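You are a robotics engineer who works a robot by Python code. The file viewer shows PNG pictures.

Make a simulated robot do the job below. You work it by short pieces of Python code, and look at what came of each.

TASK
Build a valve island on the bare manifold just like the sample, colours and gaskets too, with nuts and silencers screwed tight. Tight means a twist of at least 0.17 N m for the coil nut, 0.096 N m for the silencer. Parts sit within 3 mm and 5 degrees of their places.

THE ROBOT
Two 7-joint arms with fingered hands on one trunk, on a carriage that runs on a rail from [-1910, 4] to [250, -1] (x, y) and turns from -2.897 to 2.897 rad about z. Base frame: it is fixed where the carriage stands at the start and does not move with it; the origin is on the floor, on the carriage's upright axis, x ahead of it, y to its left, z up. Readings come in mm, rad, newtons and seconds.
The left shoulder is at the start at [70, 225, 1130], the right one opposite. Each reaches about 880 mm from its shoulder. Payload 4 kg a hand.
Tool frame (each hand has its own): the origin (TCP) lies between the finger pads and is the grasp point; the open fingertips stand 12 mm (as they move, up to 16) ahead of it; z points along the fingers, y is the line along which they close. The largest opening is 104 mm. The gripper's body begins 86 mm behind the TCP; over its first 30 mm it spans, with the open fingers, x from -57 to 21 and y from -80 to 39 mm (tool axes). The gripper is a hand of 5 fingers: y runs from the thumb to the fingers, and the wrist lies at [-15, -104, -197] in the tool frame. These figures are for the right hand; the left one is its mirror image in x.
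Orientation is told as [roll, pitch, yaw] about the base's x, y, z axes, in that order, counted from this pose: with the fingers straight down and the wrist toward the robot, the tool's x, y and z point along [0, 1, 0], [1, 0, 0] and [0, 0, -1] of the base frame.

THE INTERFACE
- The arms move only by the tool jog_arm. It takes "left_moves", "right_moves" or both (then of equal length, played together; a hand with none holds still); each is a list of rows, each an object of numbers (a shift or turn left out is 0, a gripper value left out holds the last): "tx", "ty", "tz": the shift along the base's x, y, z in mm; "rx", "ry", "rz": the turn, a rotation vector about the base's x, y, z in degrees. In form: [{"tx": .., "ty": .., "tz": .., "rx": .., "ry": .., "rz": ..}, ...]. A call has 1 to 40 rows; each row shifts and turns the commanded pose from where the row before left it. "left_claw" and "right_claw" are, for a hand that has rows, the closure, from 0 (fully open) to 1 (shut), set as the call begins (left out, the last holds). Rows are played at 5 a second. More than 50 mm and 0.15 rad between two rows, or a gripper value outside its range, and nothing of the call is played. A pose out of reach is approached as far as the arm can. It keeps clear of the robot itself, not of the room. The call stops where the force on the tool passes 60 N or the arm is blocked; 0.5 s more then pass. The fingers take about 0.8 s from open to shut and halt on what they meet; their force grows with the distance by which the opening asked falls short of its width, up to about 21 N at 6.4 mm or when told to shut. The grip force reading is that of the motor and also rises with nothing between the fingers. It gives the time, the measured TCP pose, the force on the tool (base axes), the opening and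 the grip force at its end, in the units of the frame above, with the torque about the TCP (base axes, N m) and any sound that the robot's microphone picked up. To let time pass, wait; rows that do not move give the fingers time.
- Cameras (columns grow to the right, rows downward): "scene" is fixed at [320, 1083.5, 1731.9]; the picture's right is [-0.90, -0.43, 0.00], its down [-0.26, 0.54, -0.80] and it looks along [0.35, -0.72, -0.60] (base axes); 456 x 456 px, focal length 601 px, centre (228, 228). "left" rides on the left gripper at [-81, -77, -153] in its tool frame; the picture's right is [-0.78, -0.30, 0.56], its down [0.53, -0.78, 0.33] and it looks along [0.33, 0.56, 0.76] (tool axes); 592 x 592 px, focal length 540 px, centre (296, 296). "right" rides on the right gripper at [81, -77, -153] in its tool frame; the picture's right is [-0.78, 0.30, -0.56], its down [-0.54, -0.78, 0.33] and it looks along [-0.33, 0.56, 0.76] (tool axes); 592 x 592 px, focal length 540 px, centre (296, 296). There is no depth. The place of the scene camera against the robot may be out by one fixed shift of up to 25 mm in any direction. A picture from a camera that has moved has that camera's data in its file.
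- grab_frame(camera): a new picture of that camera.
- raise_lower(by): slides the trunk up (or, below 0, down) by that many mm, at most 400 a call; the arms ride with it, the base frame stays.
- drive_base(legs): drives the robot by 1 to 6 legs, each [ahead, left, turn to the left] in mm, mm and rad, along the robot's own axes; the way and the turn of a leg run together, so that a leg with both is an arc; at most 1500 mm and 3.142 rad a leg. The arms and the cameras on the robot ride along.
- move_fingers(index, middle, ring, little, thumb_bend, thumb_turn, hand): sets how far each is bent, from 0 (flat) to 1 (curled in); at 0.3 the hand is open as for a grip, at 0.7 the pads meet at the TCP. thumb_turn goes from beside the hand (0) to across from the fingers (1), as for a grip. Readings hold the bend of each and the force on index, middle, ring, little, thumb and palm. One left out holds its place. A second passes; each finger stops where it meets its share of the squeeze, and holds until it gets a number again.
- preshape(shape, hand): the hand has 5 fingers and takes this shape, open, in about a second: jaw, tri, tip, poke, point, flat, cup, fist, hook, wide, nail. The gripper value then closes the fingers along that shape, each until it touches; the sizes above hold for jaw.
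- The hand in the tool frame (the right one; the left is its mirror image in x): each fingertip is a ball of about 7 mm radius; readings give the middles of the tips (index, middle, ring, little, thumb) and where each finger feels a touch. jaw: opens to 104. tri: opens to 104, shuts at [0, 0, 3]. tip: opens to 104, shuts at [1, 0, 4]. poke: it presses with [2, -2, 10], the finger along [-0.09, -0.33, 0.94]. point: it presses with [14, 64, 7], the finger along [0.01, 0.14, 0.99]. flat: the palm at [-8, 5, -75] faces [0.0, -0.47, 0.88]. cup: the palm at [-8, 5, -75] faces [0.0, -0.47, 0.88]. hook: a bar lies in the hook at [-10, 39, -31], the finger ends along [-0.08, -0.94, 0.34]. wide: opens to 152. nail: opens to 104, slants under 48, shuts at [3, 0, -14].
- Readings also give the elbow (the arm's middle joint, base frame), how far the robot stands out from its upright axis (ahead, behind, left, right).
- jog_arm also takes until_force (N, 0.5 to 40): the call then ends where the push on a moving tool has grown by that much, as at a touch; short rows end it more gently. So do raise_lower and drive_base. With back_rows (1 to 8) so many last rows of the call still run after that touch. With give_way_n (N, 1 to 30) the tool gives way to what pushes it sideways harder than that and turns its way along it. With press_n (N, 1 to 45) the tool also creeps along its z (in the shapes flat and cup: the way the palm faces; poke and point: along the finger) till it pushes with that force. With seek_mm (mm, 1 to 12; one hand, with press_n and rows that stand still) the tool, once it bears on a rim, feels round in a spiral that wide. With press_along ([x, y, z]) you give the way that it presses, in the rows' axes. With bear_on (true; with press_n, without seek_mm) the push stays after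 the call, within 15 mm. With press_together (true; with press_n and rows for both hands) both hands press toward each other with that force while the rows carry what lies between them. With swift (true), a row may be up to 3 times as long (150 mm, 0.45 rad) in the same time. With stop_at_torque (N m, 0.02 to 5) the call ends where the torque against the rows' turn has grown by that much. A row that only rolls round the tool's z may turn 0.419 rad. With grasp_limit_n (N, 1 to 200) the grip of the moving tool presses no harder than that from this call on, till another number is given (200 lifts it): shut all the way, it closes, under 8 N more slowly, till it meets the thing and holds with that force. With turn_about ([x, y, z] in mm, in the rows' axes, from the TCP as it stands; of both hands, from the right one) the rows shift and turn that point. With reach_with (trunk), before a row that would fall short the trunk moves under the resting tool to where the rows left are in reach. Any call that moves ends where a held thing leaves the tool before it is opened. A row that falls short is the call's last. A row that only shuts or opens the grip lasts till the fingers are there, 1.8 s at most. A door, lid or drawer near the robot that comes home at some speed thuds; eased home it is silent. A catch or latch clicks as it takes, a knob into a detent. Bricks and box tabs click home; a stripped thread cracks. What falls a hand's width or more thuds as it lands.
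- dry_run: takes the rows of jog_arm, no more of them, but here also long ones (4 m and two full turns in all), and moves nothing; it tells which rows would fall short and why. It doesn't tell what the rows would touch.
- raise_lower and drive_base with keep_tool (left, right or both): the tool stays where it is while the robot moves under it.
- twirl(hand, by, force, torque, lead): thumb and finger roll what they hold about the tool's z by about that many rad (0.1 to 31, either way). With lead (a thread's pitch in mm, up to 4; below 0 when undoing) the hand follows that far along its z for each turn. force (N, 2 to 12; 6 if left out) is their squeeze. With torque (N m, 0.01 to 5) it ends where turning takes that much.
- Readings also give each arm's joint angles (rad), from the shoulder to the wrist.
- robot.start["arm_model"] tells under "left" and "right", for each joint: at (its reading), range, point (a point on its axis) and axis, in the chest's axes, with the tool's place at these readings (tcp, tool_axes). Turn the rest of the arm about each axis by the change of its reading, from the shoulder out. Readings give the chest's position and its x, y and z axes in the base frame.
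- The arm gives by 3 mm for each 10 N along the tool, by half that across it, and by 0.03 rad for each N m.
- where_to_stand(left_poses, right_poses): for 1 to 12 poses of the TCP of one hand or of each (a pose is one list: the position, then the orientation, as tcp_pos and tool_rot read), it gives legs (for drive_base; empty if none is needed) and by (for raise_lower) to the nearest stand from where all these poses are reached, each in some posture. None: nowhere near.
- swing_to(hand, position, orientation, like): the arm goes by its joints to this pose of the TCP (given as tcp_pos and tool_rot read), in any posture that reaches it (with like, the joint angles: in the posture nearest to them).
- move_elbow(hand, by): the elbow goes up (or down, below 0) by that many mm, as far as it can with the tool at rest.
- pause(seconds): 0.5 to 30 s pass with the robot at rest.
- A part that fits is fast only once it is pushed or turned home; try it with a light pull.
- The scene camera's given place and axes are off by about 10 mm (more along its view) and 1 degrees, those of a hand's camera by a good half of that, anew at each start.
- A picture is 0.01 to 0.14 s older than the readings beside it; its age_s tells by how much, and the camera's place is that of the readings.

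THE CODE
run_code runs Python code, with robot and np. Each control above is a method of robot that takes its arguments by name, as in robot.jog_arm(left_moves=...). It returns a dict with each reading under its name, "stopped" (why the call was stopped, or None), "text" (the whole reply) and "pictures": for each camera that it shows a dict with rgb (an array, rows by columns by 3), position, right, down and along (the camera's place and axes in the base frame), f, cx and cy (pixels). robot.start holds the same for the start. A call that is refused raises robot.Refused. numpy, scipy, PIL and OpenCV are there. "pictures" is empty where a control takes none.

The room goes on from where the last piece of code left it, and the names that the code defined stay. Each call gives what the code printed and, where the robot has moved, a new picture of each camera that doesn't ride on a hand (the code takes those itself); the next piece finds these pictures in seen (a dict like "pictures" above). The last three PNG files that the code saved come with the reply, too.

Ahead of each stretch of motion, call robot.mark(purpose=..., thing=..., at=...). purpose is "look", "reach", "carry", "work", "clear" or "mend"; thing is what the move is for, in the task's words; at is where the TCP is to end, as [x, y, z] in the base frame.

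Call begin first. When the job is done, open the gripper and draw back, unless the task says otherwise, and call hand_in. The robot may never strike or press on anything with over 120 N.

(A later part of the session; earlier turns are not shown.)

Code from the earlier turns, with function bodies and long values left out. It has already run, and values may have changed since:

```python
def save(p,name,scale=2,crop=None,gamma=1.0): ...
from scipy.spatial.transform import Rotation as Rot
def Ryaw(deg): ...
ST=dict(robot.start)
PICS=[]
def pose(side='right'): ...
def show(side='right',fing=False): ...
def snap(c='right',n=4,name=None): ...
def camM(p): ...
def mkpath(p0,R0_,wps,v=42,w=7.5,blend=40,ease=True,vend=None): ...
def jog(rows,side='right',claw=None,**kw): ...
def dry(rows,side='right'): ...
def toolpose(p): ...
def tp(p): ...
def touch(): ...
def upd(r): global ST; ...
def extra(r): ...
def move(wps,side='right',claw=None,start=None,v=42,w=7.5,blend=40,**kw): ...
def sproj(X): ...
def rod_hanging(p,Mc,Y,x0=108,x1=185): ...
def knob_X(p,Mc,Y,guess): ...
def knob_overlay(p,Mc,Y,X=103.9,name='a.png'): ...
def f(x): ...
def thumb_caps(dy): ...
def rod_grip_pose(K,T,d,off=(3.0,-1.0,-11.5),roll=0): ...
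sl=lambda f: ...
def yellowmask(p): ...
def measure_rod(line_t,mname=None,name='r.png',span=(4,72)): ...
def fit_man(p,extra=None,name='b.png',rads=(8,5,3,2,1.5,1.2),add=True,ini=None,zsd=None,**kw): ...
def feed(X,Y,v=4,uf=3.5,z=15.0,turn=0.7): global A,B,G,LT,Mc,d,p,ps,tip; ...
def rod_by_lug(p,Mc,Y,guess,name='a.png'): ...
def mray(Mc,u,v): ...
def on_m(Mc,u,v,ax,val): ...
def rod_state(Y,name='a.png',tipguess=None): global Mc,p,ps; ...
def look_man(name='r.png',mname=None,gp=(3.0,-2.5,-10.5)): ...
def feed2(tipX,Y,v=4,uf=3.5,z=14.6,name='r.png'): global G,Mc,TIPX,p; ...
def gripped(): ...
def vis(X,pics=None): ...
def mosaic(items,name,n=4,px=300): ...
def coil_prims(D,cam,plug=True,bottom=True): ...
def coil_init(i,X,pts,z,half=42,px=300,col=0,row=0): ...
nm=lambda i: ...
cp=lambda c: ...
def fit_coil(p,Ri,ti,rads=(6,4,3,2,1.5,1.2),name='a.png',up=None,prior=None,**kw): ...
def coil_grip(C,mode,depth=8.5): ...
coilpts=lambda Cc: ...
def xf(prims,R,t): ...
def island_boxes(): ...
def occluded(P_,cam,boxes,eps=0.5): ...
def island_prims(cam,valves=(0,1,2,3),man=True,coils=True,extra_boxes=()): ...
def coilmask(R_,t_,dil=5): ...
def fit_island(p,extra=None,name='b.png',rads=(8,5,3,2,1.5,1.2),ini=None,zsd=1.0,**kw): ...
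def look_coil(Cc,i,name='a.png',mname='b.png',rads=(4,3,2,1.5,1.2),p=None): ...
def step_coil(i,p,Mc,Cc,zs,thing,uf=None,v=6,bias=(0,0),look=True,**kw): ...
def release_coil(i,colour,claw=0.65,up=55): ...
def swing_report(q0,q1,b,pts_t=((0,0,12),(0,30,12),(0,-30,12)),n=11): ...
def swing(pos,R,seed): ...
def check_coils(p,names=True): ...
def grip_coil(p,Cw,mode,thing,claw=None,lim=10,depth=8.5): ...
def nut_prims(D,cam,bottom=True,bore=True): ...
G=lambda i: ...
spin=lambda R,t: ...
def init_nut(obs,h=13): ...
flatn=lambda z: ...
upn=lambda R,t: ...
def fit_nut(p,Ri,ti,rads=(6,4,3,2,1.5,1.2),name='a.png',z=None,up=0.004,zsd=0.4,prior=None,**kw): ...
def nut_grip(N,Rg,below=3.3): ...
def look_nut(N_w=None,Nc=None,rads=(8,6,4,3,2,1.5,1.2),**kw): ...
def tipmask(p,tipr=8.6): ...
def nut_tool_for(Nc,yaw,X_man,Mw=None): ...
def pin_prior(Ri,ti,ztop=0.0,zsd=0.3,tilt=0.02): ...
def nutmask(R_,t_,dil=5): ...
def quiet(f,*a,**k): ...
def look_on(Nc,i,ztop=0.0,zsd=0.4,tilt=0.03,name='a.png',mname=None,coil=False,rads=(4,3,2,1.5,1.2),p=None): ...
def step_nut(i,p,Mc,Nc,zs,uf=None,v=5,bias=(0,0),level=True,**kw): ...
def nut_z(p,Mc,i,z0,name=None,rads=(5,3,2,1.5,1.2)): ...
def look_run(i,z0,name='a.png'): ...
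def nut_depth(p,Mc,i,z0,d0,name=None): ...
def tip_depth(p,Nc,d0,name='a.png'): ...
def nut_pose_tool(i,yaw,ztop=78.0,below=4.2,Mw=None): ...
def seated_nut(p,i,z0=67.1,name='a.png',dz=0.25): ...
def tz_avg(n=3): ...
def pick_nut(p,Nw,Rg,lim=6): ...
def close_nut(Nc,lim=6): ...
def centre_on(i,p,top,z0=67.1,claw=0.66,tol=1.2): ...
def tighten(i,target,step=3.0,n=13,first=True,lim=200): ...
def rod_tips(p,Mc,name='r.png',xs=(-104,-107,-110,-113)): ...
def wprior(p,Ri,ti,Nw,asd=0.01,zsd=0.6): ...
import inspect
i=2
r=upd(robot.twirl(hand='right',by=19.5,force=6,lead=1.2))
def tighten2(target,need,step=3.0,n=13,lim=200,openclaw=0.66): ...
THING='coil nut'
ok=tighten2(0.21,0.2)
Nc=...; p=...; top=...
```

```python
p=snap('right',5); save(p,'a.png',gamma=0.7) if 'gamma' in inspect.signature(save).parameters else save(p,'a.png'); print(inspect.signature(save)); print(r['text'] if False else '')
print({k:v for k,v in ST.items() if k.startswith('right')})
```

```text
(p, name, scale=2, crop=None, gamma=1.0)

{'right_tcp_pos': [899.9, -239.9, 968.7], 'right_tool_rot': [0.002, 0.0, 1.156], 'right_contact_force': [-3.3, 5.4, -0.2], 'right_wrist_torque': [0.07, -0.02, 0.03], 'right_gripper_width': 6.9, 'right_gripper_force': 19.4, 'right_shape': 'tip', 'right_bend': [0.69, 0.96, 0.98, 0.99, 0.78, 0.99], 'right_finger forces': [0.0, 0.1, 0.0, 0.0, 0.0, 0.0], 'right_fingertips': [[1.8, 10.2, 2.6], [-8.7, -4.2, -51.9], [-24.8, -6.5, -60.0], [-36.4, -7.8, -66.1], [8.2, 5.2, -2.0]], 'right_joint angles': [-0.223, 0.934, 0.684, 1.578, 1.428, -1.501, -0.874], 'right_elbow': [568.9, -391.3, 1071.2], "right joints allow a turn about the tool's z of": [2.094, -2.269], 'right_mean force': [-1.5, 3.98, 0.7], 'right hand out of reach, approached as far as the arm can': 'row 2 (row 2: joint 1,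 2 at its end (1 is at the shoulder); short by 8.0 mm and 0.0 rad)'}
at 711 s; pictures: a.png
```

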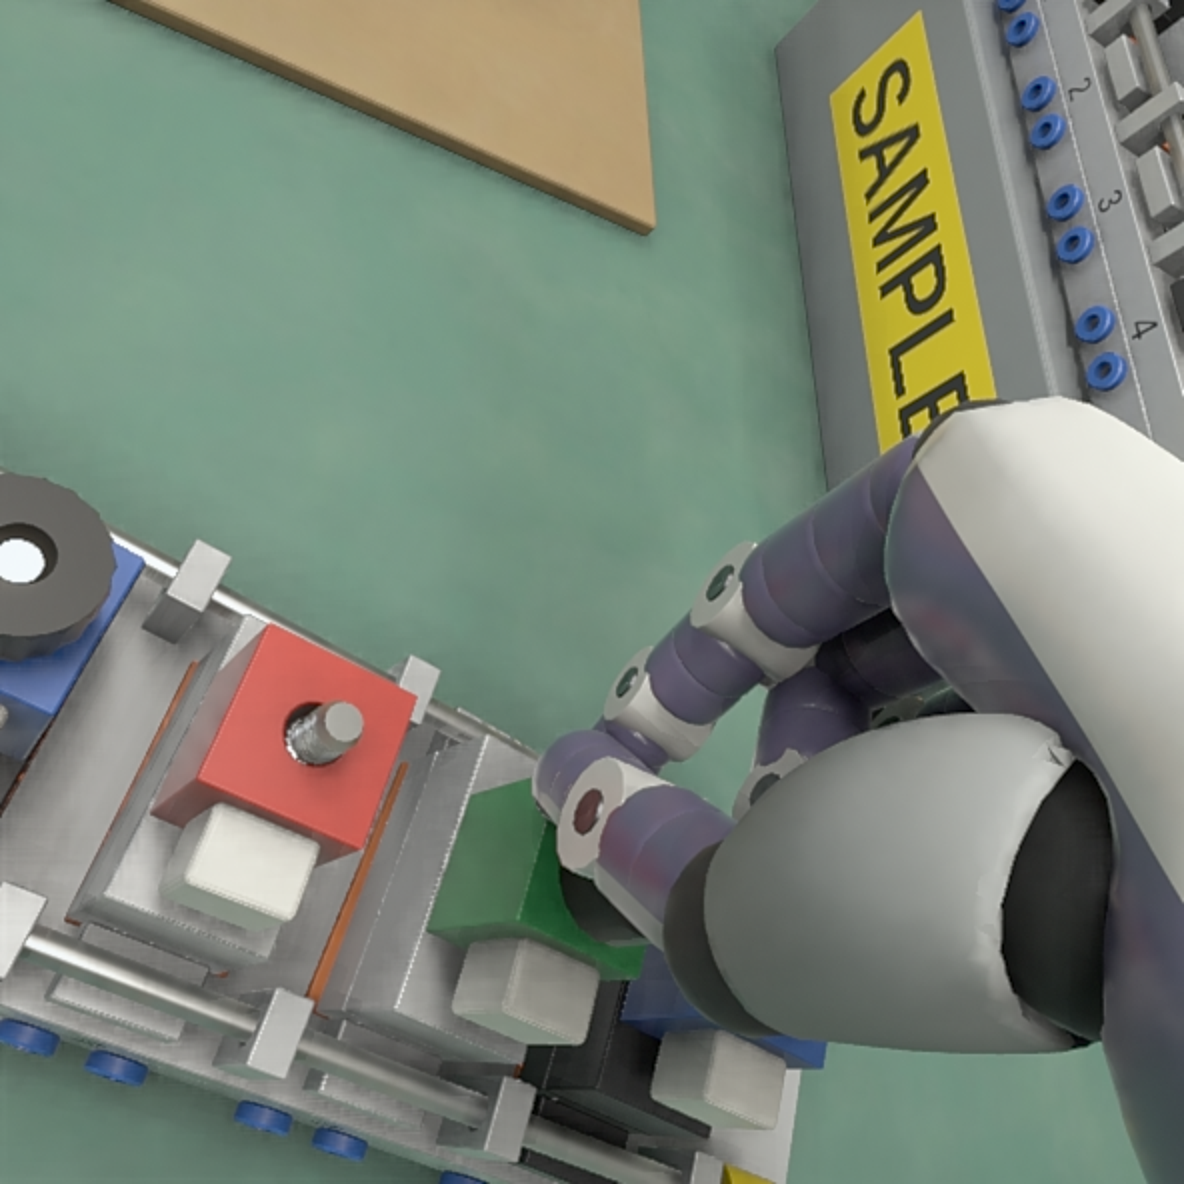

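```python
robot.mark(purpose='mend',thing='coil nut',at=[901.0,-242.0,969.0])
r=jog([{'tz':1.0},{},{},{}],claw=0.66); show(fing=True); touch()
p=snap('right',5); p['mask']=tipmask(p); Mc,Nc,top=seated_nut(p,i,z0=67.1,name='b.png'); tip_depth(p,Nc,2.6)
```

```text
t=712.1 stop=None pos=[901.1, -241.9, 969.6] rpy=[0.06, 0.06, 66.12] F=[0.2, 0.0, -0.6] T=[0.06, 0.03, 0.02] w=37.5 gf=0.1
  tips=[[-1.1, 24.5, 3.8], [-8.2, -4.3, -46.9], [-24.3, -7.2, -56.2], [-36.3, -8.6, -61.6], [0.1, -25.6, 2.6]] ff=[0.0, 0.0, 0.1, 0.0, 0.0, 0.0] bend=[0.56, 0.93, 0.95, 0.96, 0.55, 1.0] q=[-0.223, 0.937, 0.688, 1.574, 1.428, -1.503, -0.876] elbow=[569.6, -386.4, 1072.3]
  touch None
  manifold pos=[877.88, -235.23, 891.0] yaw=-20.04 up=[-0.09, -0.02]
  nut off stem [-0.09 -0.36 67.09] top in tool [-1.23 -1.89  1.14] inl 0.85
 coil 0 blue pos=[-74.22, 0.65, 33.95] yaw=-91.20 up=[-0.14, 0.19] n 20 inl 0.85 sdyaw 0.22
 coil 1 red pos=[-26.11, 0.82, 34.67] yaw=-88.97 up=[0.43, -0.15] n 83 inl 0.82 sdyaw 0.08
 coil 2 green pos=[24.79, 0.69, 33.93] yaw=-89.74 up=[0.12, -0.19] n 63 inl 0.89 sdyaw 0.11
  stem tip below nut top 2.69 [ 0.09  0.08 -0.07  2.69]
at 712 s; pictures: scene, b.png, a.png
```

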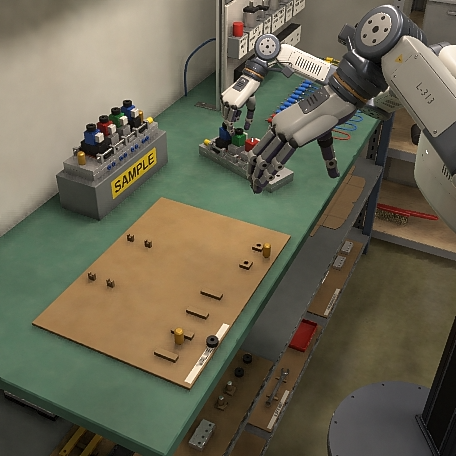

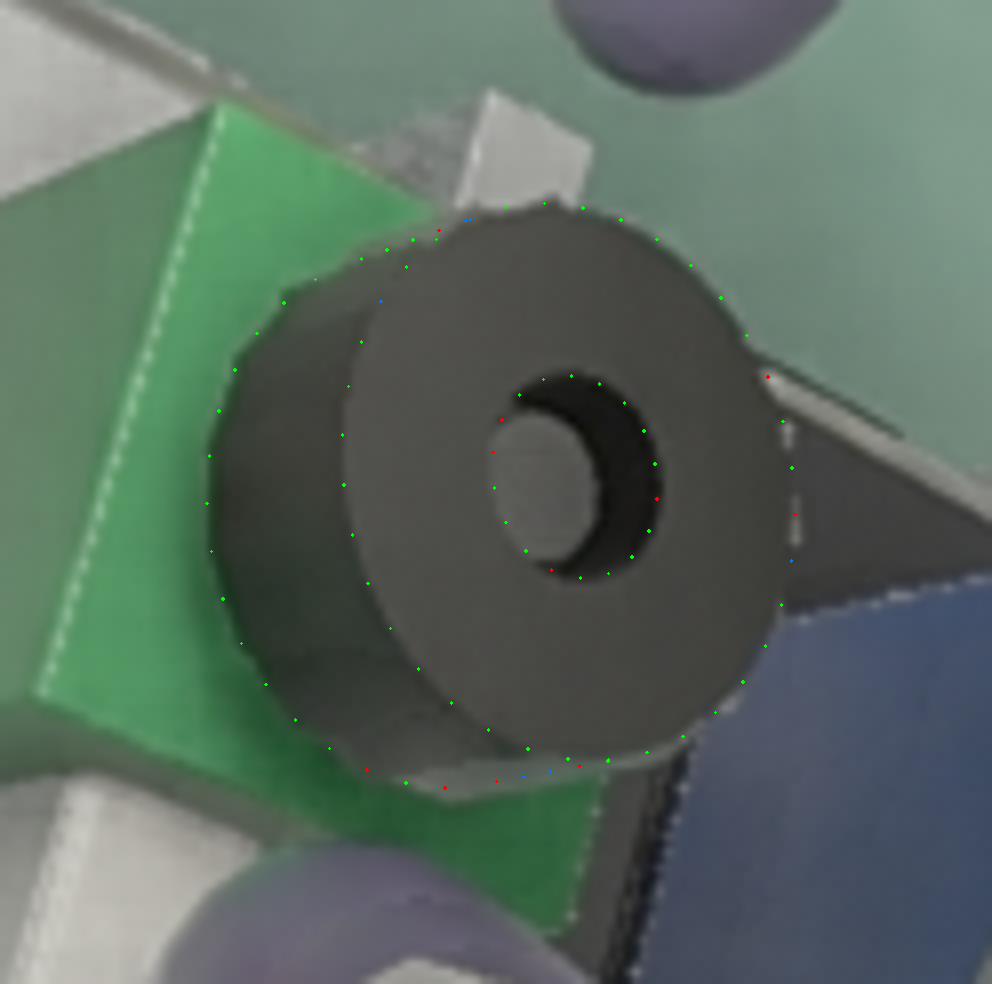

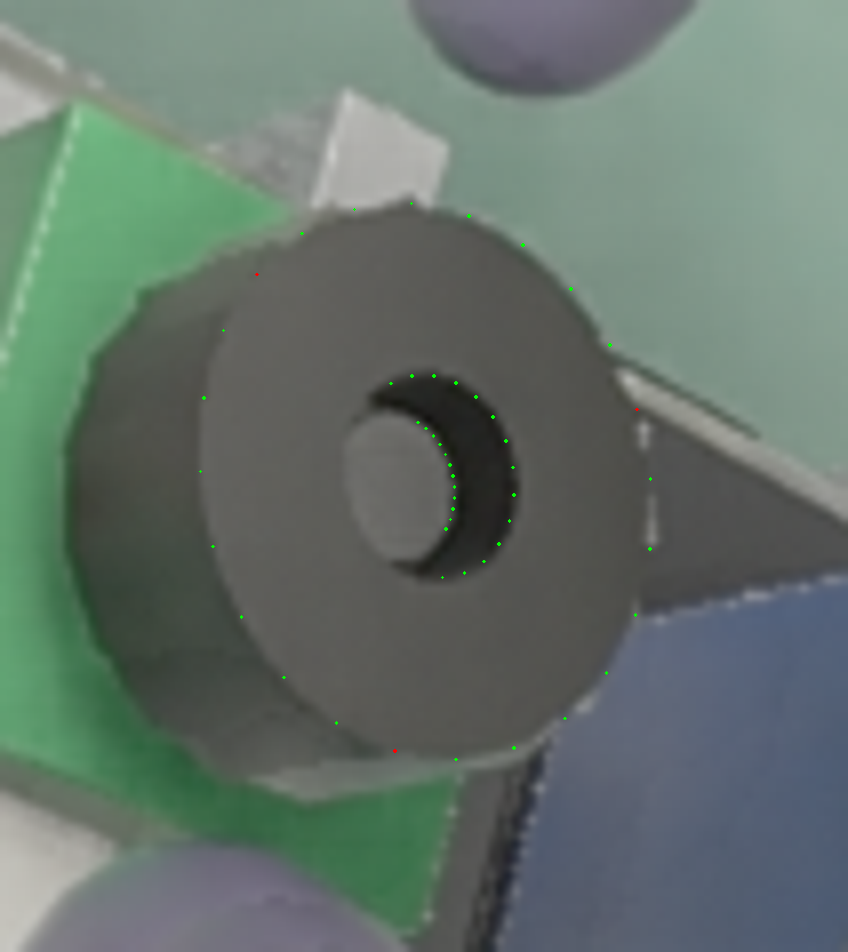

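```python
TOPG=np.array([0.7,-0.9,-1.4])
p,Mc,Nc,top=centre_on(i,p,top,z0=67.1,claw=0.68)
r=jog([{}]*3,claw=1.0,grasp_limit_n=6); show(fing=True); touch()
p=snap('right',4); p['mask']=tipmask(p); Mc,Nc,top=seated_nut(p,i,z0=67.1,name='b.png')
```

```text
t=713.0 stop=None pos=[902.3, -242.1, 966.2] rpy=[0.17, -0.06, 66.18] F=[0.1, 0.5, -0.4] T=[0.0, 0.01, -0.01] w=28.4 gf=0.0
  touch None
  manifold pos=[877.74, -234.63, 890.42] yaw=-19.99 up=[-0.01, -0.12]
  nut off stem [-0.19 -0.33 67.09] top in tool [ 0.04 -1.12 -2.27] inl 0.86
 coil 0 blue pos=[-74.11, 0.6, 34.39] yaw=-91.59 up=[-0.22, 0.06] n 19 inl 0.79 sdyaw 0.22
 coil 1 red pos=[-26.08, 0.95, 34.25] yaw=-89.17 up=[0.34, -0.15] n 87 inl 0.84 sdyaw 0.08
 coil 2 green pos=[24.92, 0.77, 33.49] yaw=-89.75 up=[0.08, 0.02] n 59 inl 0.86 sdyaw 0.11
t=714.8 stop=None pos=[902.4, -242.2, 965.9] rpy=[0.17, -0.17, 66.18] F=[0.9, 1.1, -0.9] T=[-0.03, -0.03, 0.01] w=18.2 gf=6.0
  tips=[[-0.7, 16.1, 4.0], [-7.7, -2.8, -55.8], [-23.7, -7.7, -64.1], [-35.9, -8.1, -69.1], [-0.2, -18.2, 2.9]] ff=[5.8, 0.1, 0.1, 0.0, 5.4, 0.1] bend=[0.62, 0.99, 1.0, 1.0, 0.62, 1.0] q=[-0.223, 0.934, 0.684, 1.567, 1.426, -1.497, -0.887] elbow=[572.6, -388.8, 1073.1]
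  touch [[-0.9, 11.0, 4.2], None, None, None, [-0.4, -13.5, 3.3]]
  manifold pos=[877.85, -234.62, 890.44] yaw=-20.05 up=[-0.08, -0.03]
  nut off stem [ 0.04 -0.64 67.09] top in tool [-0.01 -1.37 -2.59] inl 0.81
 coil 0 blue pos=[-74.03, 0.47, 34.55] yaw=-91.53 up=[-0.04, 0.01] n 19 inl 0.79 sdyaw 0.22
 coil 1 red pos=[-26.01, 0.85, 34.38] yaw=-88.96 up=[0.5, -0.27] n 86 inl 0.74 sdyaw 0.08
 coil 2 green pos=[25.01, 0.46, 33.94] yaw=-90.13 up=[0.12, -0.22] n 62 inl 0.85 sdyaw 0.12
at 715 s; pictures: scene, a.png, b.png
```

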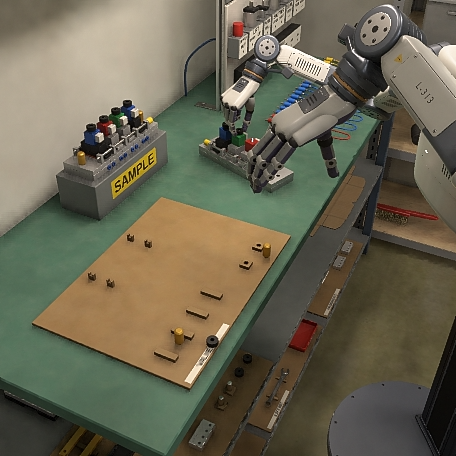

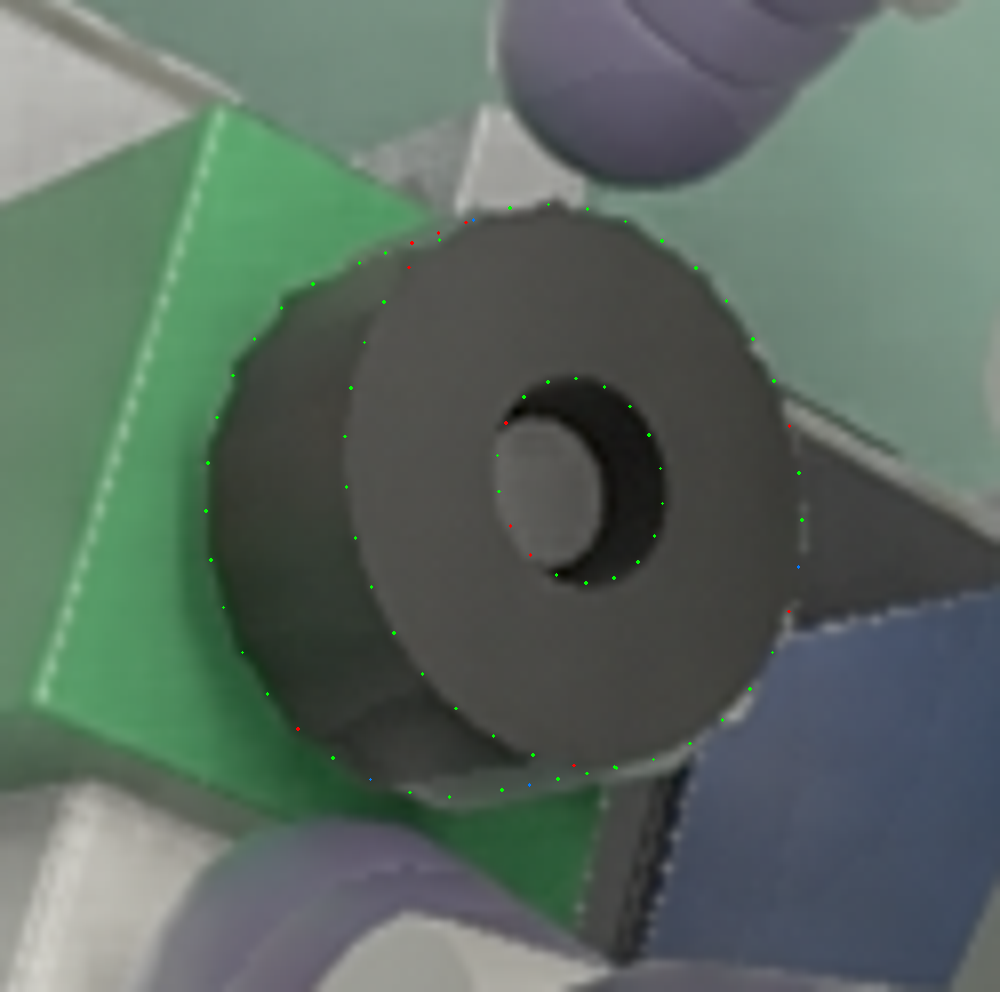

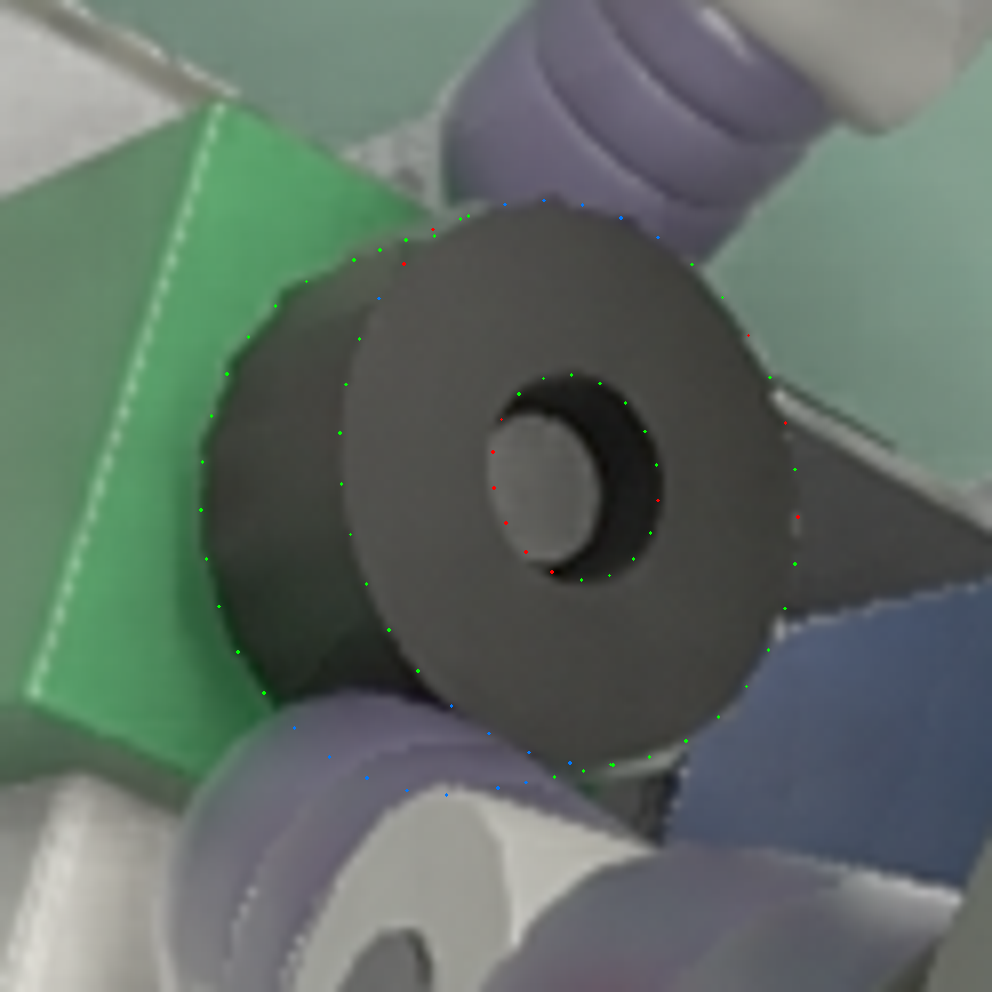

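```python
print('now',ST['t'] if 't' in ST else '',pose()[0],ST['right_gripper_width'],ST['right_gripper_force'])
def wrist_tight(target,need,lim=14,step=3.0,n=14,up=0.0,openclaw=0.66):
    robot.mark(purpose='work',thing=THING,at=[float(v) for v in pose()[0]])
    rows=[{'tz':up/2},{'tz':up/2}]+[{'rz':-step}]*n
    r=jog(rows,claw=1.0,grasp_limit_n=lim,stop_at_torque=target); show(fing=True); touch(); v=[ST['right_wrist_torque'][2]]
    r=upd(robot.pause(seconds=0.5)); v.append(ST['right_wrist_torque'][2]); print('  Tz',v,'F',ST.get('right_mean force'),'w',ST['right_gripper_width']); touch()
    if np.mean(v)>=need:
        robot.mark(purpose='clear',thing=THING,at=[float(v) for v in pose()[0]])
        r=jog([{}]*3,claw=openclaw); show(); touch(); return True
    return False
ok=wrist_tight(0.2,0.2,up=0.7); print(ok)
if ok:
    p=snap('right',5); p['mask']=tipmask(p); Mc,Nc,top=seated_nut(p,i,z0=67.0,name='b.png'); tip_depth(p,Nc,2.5)
```

```text
now 714.8 [ 902.4 -242.2  965.9] 18.2 6.0
t=720.5 stop=stopped in row 16 (right hand): the torque grew by the amount asked; the commanded pose is now the measured one pos=[902.5, -241.8, 966.1] rpy=[0.11, -0.11, 24.69] F=[0.2, -0.4, -0.2] T=[0.04, -0.01, 0.2] w=17.4 gf=14.1
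  tips=[[2.1, 14.7, 4.1], [-8.5, -3.1, -58.6], [-25.0, -3.3, -66.1], [-36.7, -6.8, -71.4], [-1.3, -18.4, 2.7]] ff=[14.3, 0.0, 0.0, 0.0, 14.2, 0.0] bend=[0.64, 1.0, 1.0, 1.0, 0.62, 1.0] q=[-0.293, 0.78, 0.749, 1.864, 0.944, -1.374, -0.099] elbow=[529.2, -379.4, 1033.6]
  touch [[0.2, 10.7, 4.2], None, None, None, [-0.6, -13.1, 3.2]]
  Tz [0.2, 0.21] F [0.05, -0.33, 0.02] w 17.4
  touch [[1.3, 10.6, 3.2], None, None, None, [-0.3, -13.5, 3.8]]
t=722.6 stop=None pos=[902.3, -241.7, 966.4] rpy=[0.34, -0.06, 24.29] F=[0.0, -0.4, -0.5] T=[-0.01, 0.01, -0.02] w=35.5 gf=0.1
  touch None
True
  manifold pos=[877.9, -234.4, 890.48] yaw=-20.03 up=[-0.19, 0.06]
  nut off stem [ 0.41 -0.81 67.  ] top in tool [-0.52 -1.68 -1.51] inl 0.84
 coil 1 red pos=[-26.07, 0.57, 34.96] yaw=-89.00 up=[0.4, 0.02] n 76 inl 0.82 sdyaw 0.10
 coil 2 green pos=[24.75, 0.26, 34.55] yaw=-91.11 up=[0.18, 0.08] n 46 inl 0.87 sdyaw 0.20
 coil 3 blue pos=[75.66, -0.45, 35.24] yaw=-90.99 up=[0.04, 0.14] n 22 inl 0.91 sdyaw 0.47
  stem tip below nut top 2.71 [-0.06 -0.03  0.19  2.71]
at 723 s; pictures: scene, b.png, a.png
```

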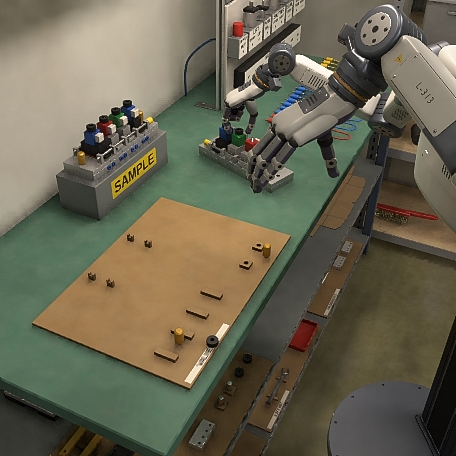

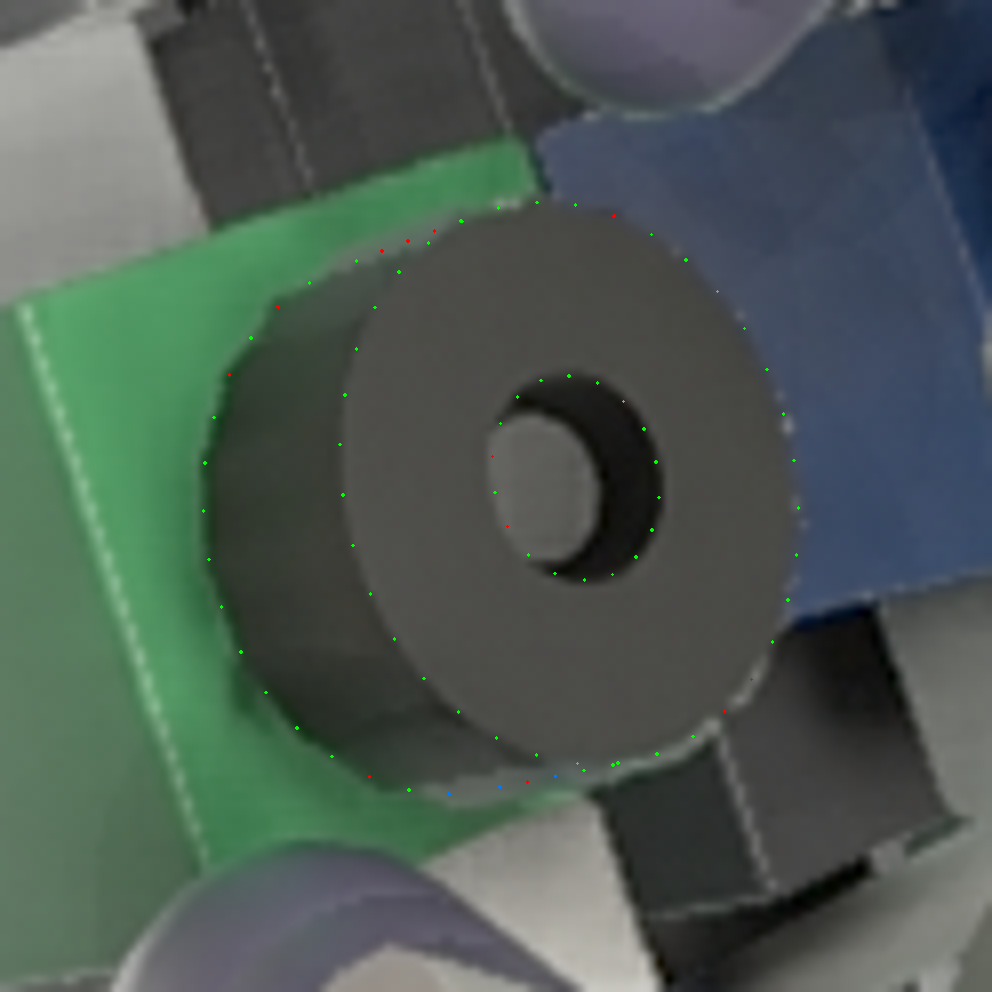

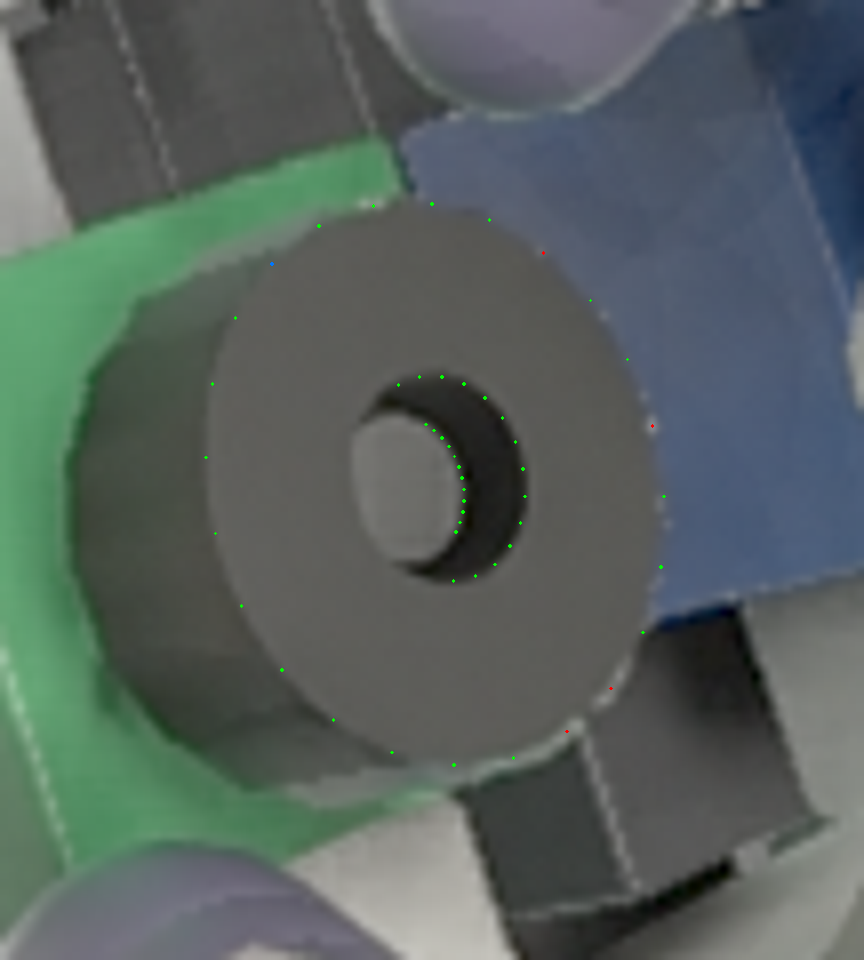

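```python
TOPG=np.array([0.3,-1.0,-1.3])
Rt,tt=toolpose(p); axis=Rt@top+tt
Rn=Ryaw(60); pn=axis-Rn@TOPG
robot.mark(purpose='work',thing='coil nut',at=[float(v) for v in pn])
move([(pn,Rn)],start=tp(p),v=10,w=9,blend=2); touch()
p=snap('right',5); p['mask']=tipmask(p); Mc,Nc,top=seated_nut(p,i,z0=67.0,name='b.png')
```

```text
Traceback (most recent call last):
  File "code276", line 5, in <module>
    move([(pn,Rn)],start=tp(p),v=10,w=9,blend=2); touch()
    ~~~~^^^^^^^^^^^^^^^^^^^^^^^^^^^^^^^^^^^^^^^^
  File "code77", line 6, in move
    if not d.startswith('every'): raise RuntimeError('dry run: '+d)
                                  ^^^^^^^^^^^^^^^^^^^^^^^^^^^^^^^^^
RuntimeError: dry run: right hand would fall short: row 10, 11, 12 (row 10: the arm is stretched; short by 10.0 mm and 0.14 rad; the last pose is in reach with the trunk moved by -250.0 mm; with reach_with the robot looks for a place from which the rows are in reach)
at 723 s; pictures: scene
```

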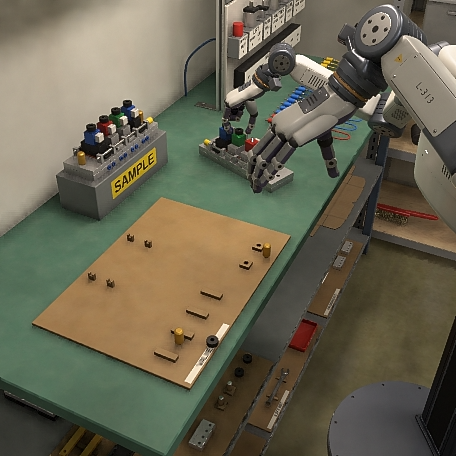

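```python
print(top,Rt.round(3),tt,axis,pn,Rn.round(3)); print(tp(p)); print(pose())
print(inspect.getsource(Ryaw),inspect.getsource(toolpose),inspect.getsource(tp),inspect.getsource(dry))
rows=mkpath(*tp(p),[(pn,Rn)],v=10,w=9,blend=2); print(rows)
```

```text
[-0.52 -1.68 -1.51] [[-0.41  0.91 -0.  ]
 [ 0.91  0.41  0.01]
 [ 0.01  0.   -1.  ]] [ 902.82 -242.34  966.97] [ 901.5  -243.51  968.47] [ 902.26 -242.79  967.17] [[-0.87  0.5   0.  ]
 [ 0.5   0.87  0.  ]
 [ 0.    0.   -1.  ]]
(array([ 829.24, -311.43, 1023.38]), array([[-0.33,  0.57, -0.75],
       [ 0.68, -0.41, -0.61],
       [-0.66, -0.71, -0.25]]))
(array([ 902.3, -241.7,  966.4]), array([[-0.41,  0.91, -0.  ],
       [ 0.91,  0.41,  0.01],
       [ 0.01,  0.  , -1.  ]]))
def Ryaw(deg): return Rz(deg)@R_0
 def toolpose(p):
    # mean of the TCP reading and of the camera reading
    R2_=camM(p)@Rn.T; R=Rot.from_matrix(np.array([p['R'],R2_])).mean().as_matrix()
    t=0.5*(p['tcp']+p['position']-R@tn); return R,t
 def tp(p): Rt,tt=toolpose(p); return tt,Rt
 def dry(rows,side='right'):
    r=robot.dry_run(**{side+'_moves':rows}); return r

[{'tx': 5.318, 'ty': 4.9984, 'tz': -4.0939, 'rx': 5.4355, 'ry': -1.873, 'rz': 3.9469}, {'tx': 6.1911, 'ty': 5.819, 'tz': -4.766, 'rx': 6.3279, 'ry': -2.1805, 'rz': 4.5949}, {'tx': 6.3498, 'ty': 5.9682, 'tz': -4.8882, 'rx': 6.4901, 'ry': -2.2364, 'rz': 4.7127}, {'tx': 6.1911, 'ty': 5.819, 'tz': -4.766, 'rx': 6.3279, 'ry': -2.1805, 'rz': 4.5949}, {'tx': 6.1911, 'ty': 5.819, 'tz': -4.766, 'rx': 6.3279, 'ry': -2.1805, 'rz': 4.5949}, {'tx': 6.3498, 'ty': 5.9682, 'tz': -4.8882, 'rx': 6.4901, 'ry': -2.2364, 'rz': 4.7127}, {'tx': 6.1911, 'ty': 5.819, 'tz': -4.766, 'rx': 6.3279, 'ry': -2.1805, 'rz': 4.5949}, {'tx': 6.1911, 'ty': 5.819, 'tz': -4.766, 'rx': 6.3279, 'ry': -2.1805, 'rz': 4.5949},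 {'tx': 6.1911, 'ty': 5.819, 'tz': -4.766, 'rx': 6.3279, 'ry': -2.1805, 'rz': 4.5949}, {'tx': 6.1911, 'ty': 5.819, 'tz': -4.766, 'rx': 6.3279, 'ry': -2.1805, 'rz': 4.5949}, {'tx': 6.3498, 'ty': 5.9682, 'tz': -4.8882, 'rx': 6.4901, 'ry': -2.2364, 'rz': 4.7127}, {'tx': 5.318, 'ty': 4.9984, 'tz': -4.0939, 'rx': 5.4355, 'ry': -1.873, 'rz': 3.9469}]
at 723 s; pictures: none, as the robot has not moved
```

```python
import types,re
g=globals()
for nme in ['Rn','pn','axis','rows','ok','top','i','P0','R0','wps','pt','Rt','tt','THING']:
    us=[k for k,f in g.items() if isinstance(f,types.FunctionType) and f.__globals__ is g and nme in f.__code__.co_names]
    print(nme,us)
R2=Rt@p['R'].T@Rt; Rn_exact=R2.T@camM(p)
L=[q['R'].T@camM(q) for q in PICS if 'R' in q and q.get('cam',q.get('name','right'))=='right' and q['rgb'].shape[0]==592]
Lr=Rot.from_matrix(np.array(L)); m=Lr.mean(); dev=np.degrees((Lr*m.inv()).magnitude()); print(len(L),np.percentile(dev,[50,90,100]))
Rn_avg=Rot.from_matrix(np.array(L)[dev<1]).mean().as_matrix()
print(Rn_exact.round(4)); print(Rn_avg.round(4)); print(np.degrees(Rot.from_matrix(Rn_exact@Rn_avg.T).magnitude()))
np.set_printoptions(precision=2,suppress=True)
```

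```text
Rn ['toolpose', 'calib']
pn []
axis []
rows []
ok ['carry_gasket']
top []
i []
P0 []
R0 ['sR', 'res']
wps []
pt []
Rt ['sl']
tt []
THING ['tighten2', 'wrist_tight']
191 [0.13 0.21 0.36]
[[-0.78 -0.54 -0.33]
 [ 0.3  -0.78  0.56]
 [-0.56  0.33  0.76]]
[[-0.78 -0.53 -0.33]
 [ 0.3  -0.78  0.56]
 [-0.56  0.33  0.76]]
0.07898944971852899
at 723 s; pictures: none, as the robot has not moved
```

```python
Rn=Rn_exact.copy(); RN_BACKUP=Rn.copy()
print(toolpose(p)[1],tt)
def regrip_pose(p,top,yaw,topg):
    Rt_,tt_=toolpose(p); ax=Rt_@top+tt_; Rg=Ryaw(yaw); return ax-Rg@np.array(topg),Rg
pg,Rg=regrip_pose(p,top,60,TOPG)
assert np.linalg.norm(pg-pose()[0])<4
robot.mark(purpose='work',thing='coil nut',at=[float(v) for v in pg])
move([(pg,Rg)],start=tp(p),v=10,w=8,blend=2); touch()
p=snap('right',5); p['mask']=tipmask(p); Mc,Nc,top=seated_nut(p,i,z0=67.0,name='b.png')
```

```text
[ 902.82 -242.34  966.97] [ 902.82 -242.34  966.97]
t=724.0 stop=None pos=[903.0, -241.7, 966.8] rpy=[0.11, -0.06, 60.1] F=[0.3, -0.5, -0.1] T=[0.02, 0.01, -0.02] w=35.5 gf=0.2
   q [-0.251, 0.916, 0.709, 1.614, 1.377, -1.457, -0.775] elbow [561.6, -393.7, 1072.3] miss [ 0.74  1.09 -0.37]
  touch None
  manifold pos=[877.81, -233.89, 890.36] yaw=-20.08 up=[-0.16, -0.06]
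  nut off stem [ 0.24 -0.44 67.  ] top in tool [ 0.53 -1.62 -0.92] inl 0.75
 coil 1 red pos=[-26.04, 0.85, 33.94] yaw=-88.96 up=[0.61, 0.12] n 84 inl 0.86 sdyaw 0.08
 coil 2 green pos=[25.09, 0.53, 33.75] yaw=-91.53 up=[0.19, -0.03] n 59 inl 0.93 sdyaw 0.12
 coil 3 blue pos=[75.35, -0.59, 34.44] yaw=-98.07 up=[0.04, 0.06] n 19 inl 0.79 sdyaw 0.42
at 724 s; pictures: scene, b.png
```

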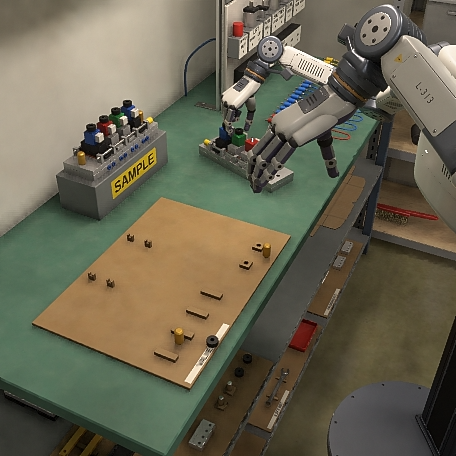

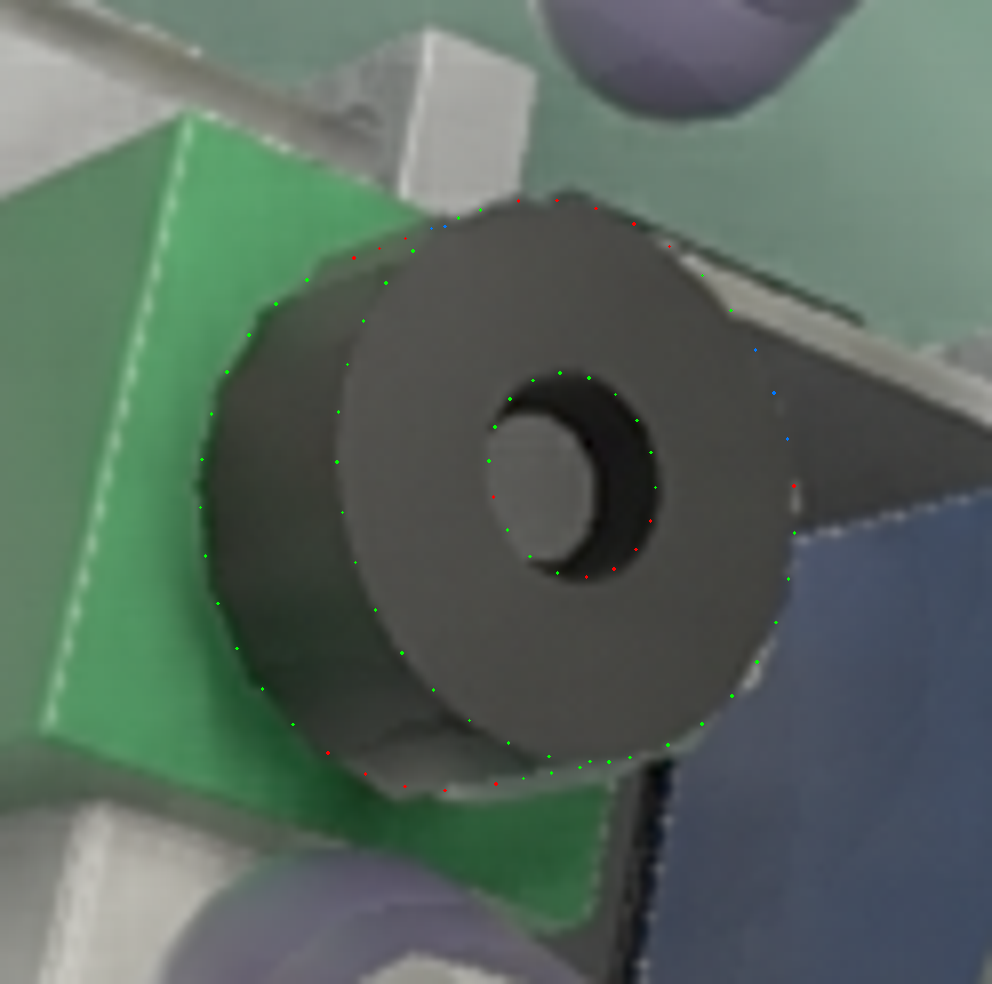

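```python
r=jog([{}]*3,claw=1.0,grasp_limit_n=6); show(); touch(); assert gripped()
ok=wrist_tight(0.235,0.215,lim=16,n=12); print(ok)
p=snap('right',5); p['mask']=tipmask(p); Mc,Nc,top=seated_nut(p,i,z0=67.0,name='b.png'); save(p,'a.png')
```

```text
t=726.0 stop=None pos=[902.7, -241.7, 967.0] rpy=[0.06, 0.0, 59.93] F=[-1.0, 0.1, 0.4] T=[-0.01, 0.0, 0.0] w=16.8 gf=6.1
  touch [[-0.2, 10.4, 4.1], None, None, None, [0.1, -13.6, 3.3]]
t=730.1 stop=None pos=[903.7, -237.6, 968.3] rpy=[0.23, -0.63, 24.12] F=[2.4, 12.5, -0.4] T=[0.04, -0.04, 0.02] w=9.2 gf=15.2
  tips=[[1.8, 6.7, 2.2], [-9.1, -1.9, -59.6], [-25.4, -4.2, -64.5], [-36.9, -5.9, -70.8], [9.7, 0.2, -2.3]] ff=[13.0, 0.0, 0.0, 0.0, 0.0, 0.0] bend=[0.71, 1.0, 1.0, 1.0, 0.68, 0.98] q=[-0.3, 0.782, 0.747, 1.876, 0.939, -1.363, -0.079] elbow=[526.6, -380.2, 1039.5]
  touch [[0.0, 4.2, 3.6], None, None, None, None]
  Tz [0.02, 0.0] F [1.62, 12.2, 0.14] w 7.0
  touch [[4.2, 4.3, 3.2], None, None, None, None]
False
  manifold pos=[878.12, -234.44, 891.41] yaw=-20.00 up=[-0.39, -0.05]
  nut off stem [ 1.88 -1.61 67.  ] top in tool [-5.73 -3.06 -0.12] inl 0.57
 coil 1 red pos=[-25.99, 0.51, 35.06] yaw=-89.03 up=[0.38, -0.3] n 69 inl 0.78 sdyaw 0.11
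 coil 2 green pos=[25.39, -1.44, 35.1] yaw=-91.83 up=[0.93, -0.45] n 33 inl 0.85 sdyaw 0.29
 coil 3 blue pos=[76.0, -0.56, 34.3] yaw=-95.64 up=[-0.09, -0.14] n 13 inl 0.69 sdyaw 0.59
at 731 s; pictures: scene, b.png, a.png
```

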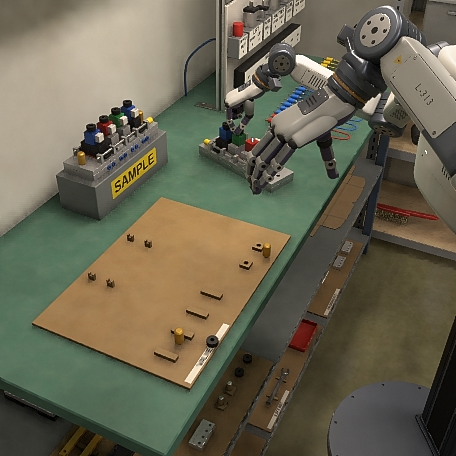

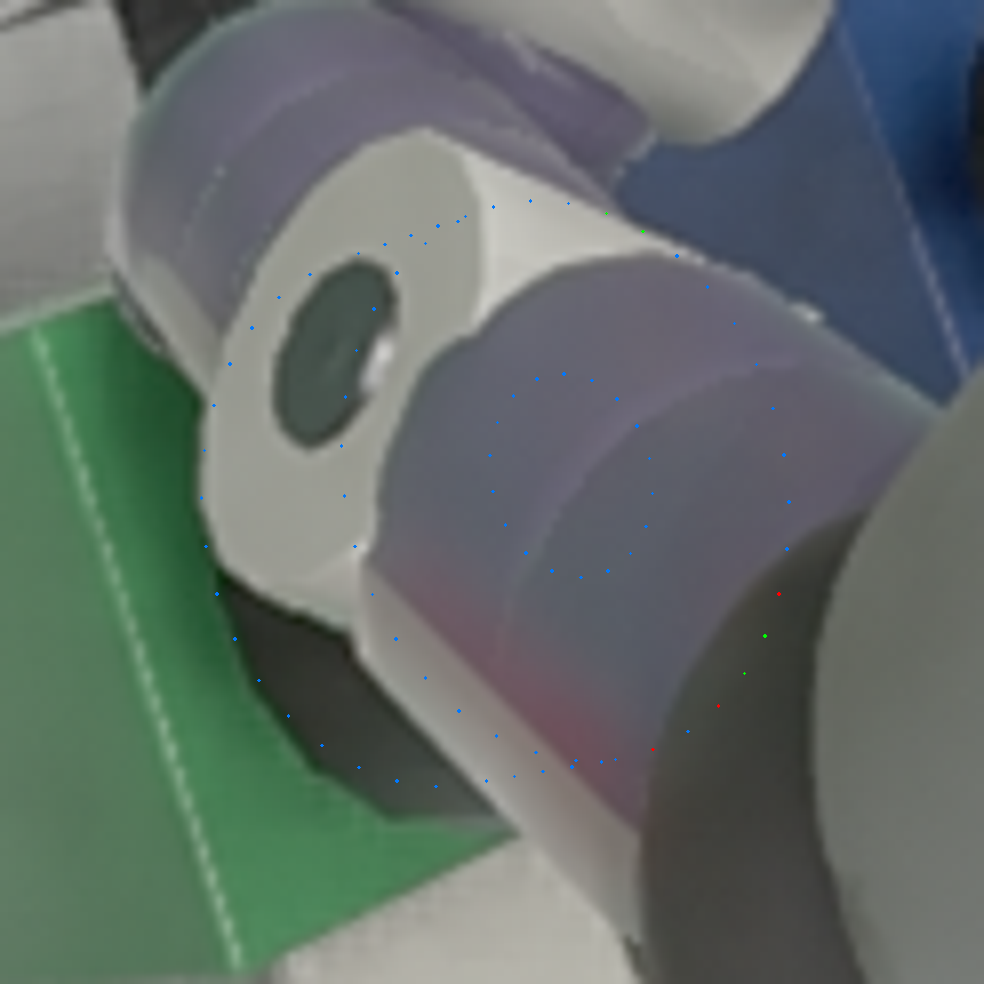

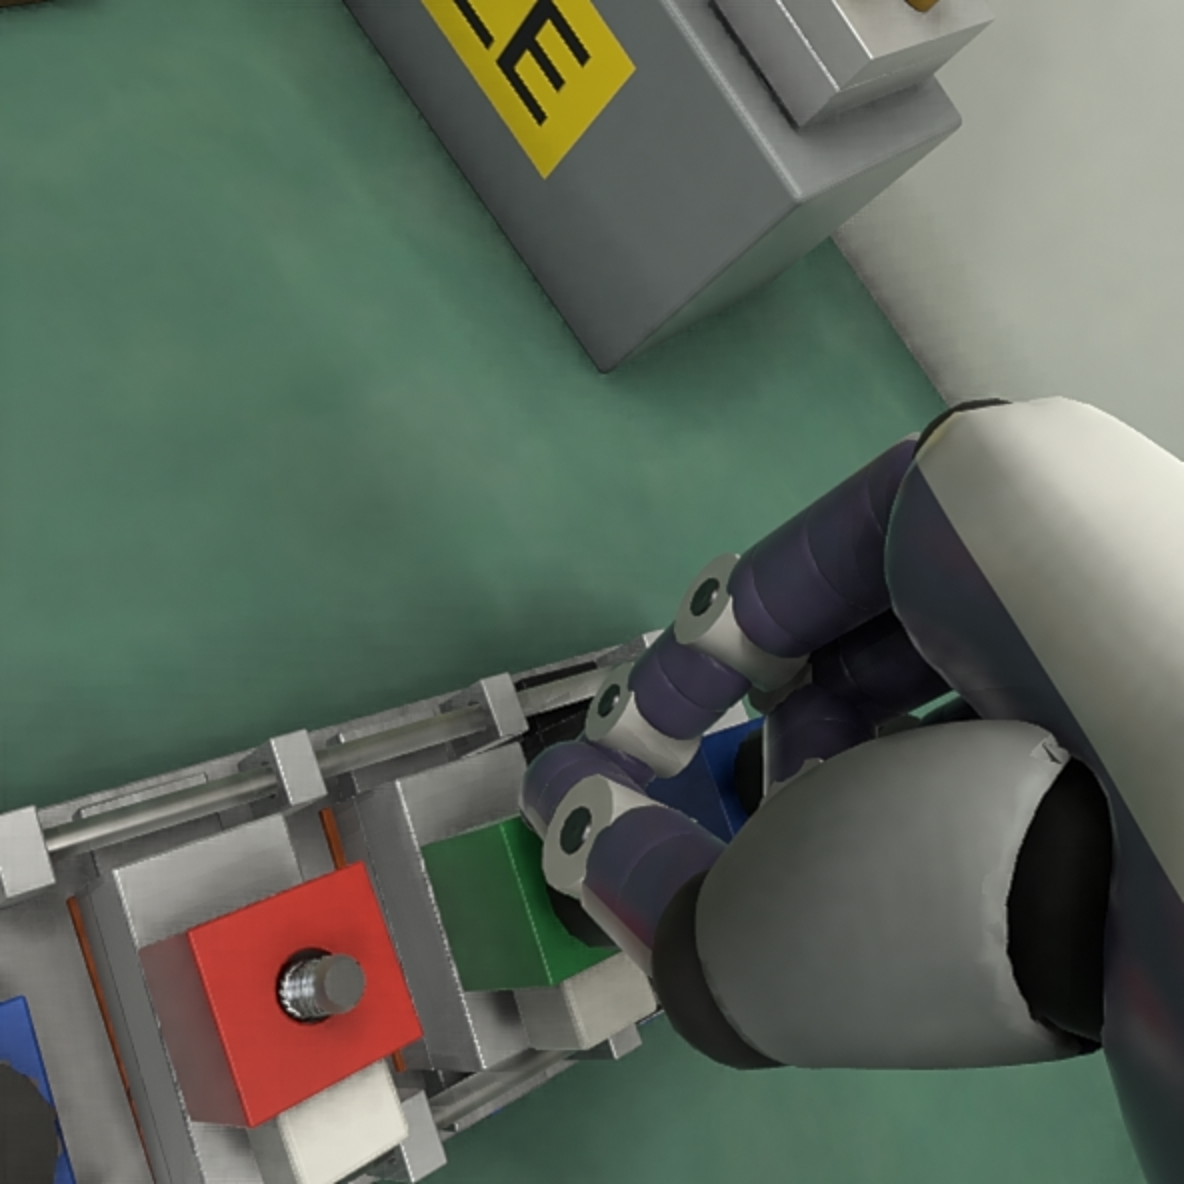

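```python
robot.mark(purpose='mend',thing='coil nut',at=[903.0,-241.7,967.0])
r=jog([{},{},{},{}],claw=0.66); show(fing=True); touch()
p=snap('right',5); p['mask']=tipmask(p); Mc,Nc,top=seated_nut(p,i,z0=67.0,name='b.png'); tip_depth(p,Nc,2.5,name=None); save(p,'a.png')
```

```text
t=732.9 stop=None pos=[901.7, -239.5, 968.5] rpy=[0.23, -0.52, 24.12] F=[0.2, -0.7, -0.1] T=[0.01, 0.0, 0.0] w=37.7 gf=0.1
  tips=[[0.3, 25.3, 4.0], [-8.9, -3.9, -47.0], [-24.3, -6.8, -56.4], [-36.3, -9.0, -61.9], [-1.2, -26.5, 3.4]] ff=[0.0, 0.1, 0.0, 0.0, 0.0, 0.0] bend=[0.56, 0.93, 0.95, 0.96, 0.56, 1.0] q=[-0.3, 0.782, 0.747, 1.876, 0.937, -1.367, -0.079] elbow=[526.6, -380.2, 1039.5]
  touch None
  manifold pos=[877.54, -233.65, 891.06] yaw=-20.03 up=[0.0, -0.16]
  nut off stem [ 0.15 -0.59 66.99] top in tool [-2.54 -2.5  -0.2 ] inl 0.87
 coil 1 red pos=[-25.99, 0.64, 34.38] yaw=-89.14 up=[0.1, -0.14] n 70 inl 0.81 sdyaw 0.11
 coil 2 green pos=[24.56, 0.37, 34.76] yaw=-89.67 up=[-0.05, 0.13] n 39 inl 0.92 sdyaw 0.21
 coil 3 blue pos=[75.55, -0.04, 35.38] yaw=-90.72 up=[-0.12, -0.21] n 26 inl 0.73 sdyaw 0.43
  stem tip below nut top 2.64 [-0.03 -0.03  0.17  2.64]
at 733 s; pictures: scene, b.png, a.png
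```

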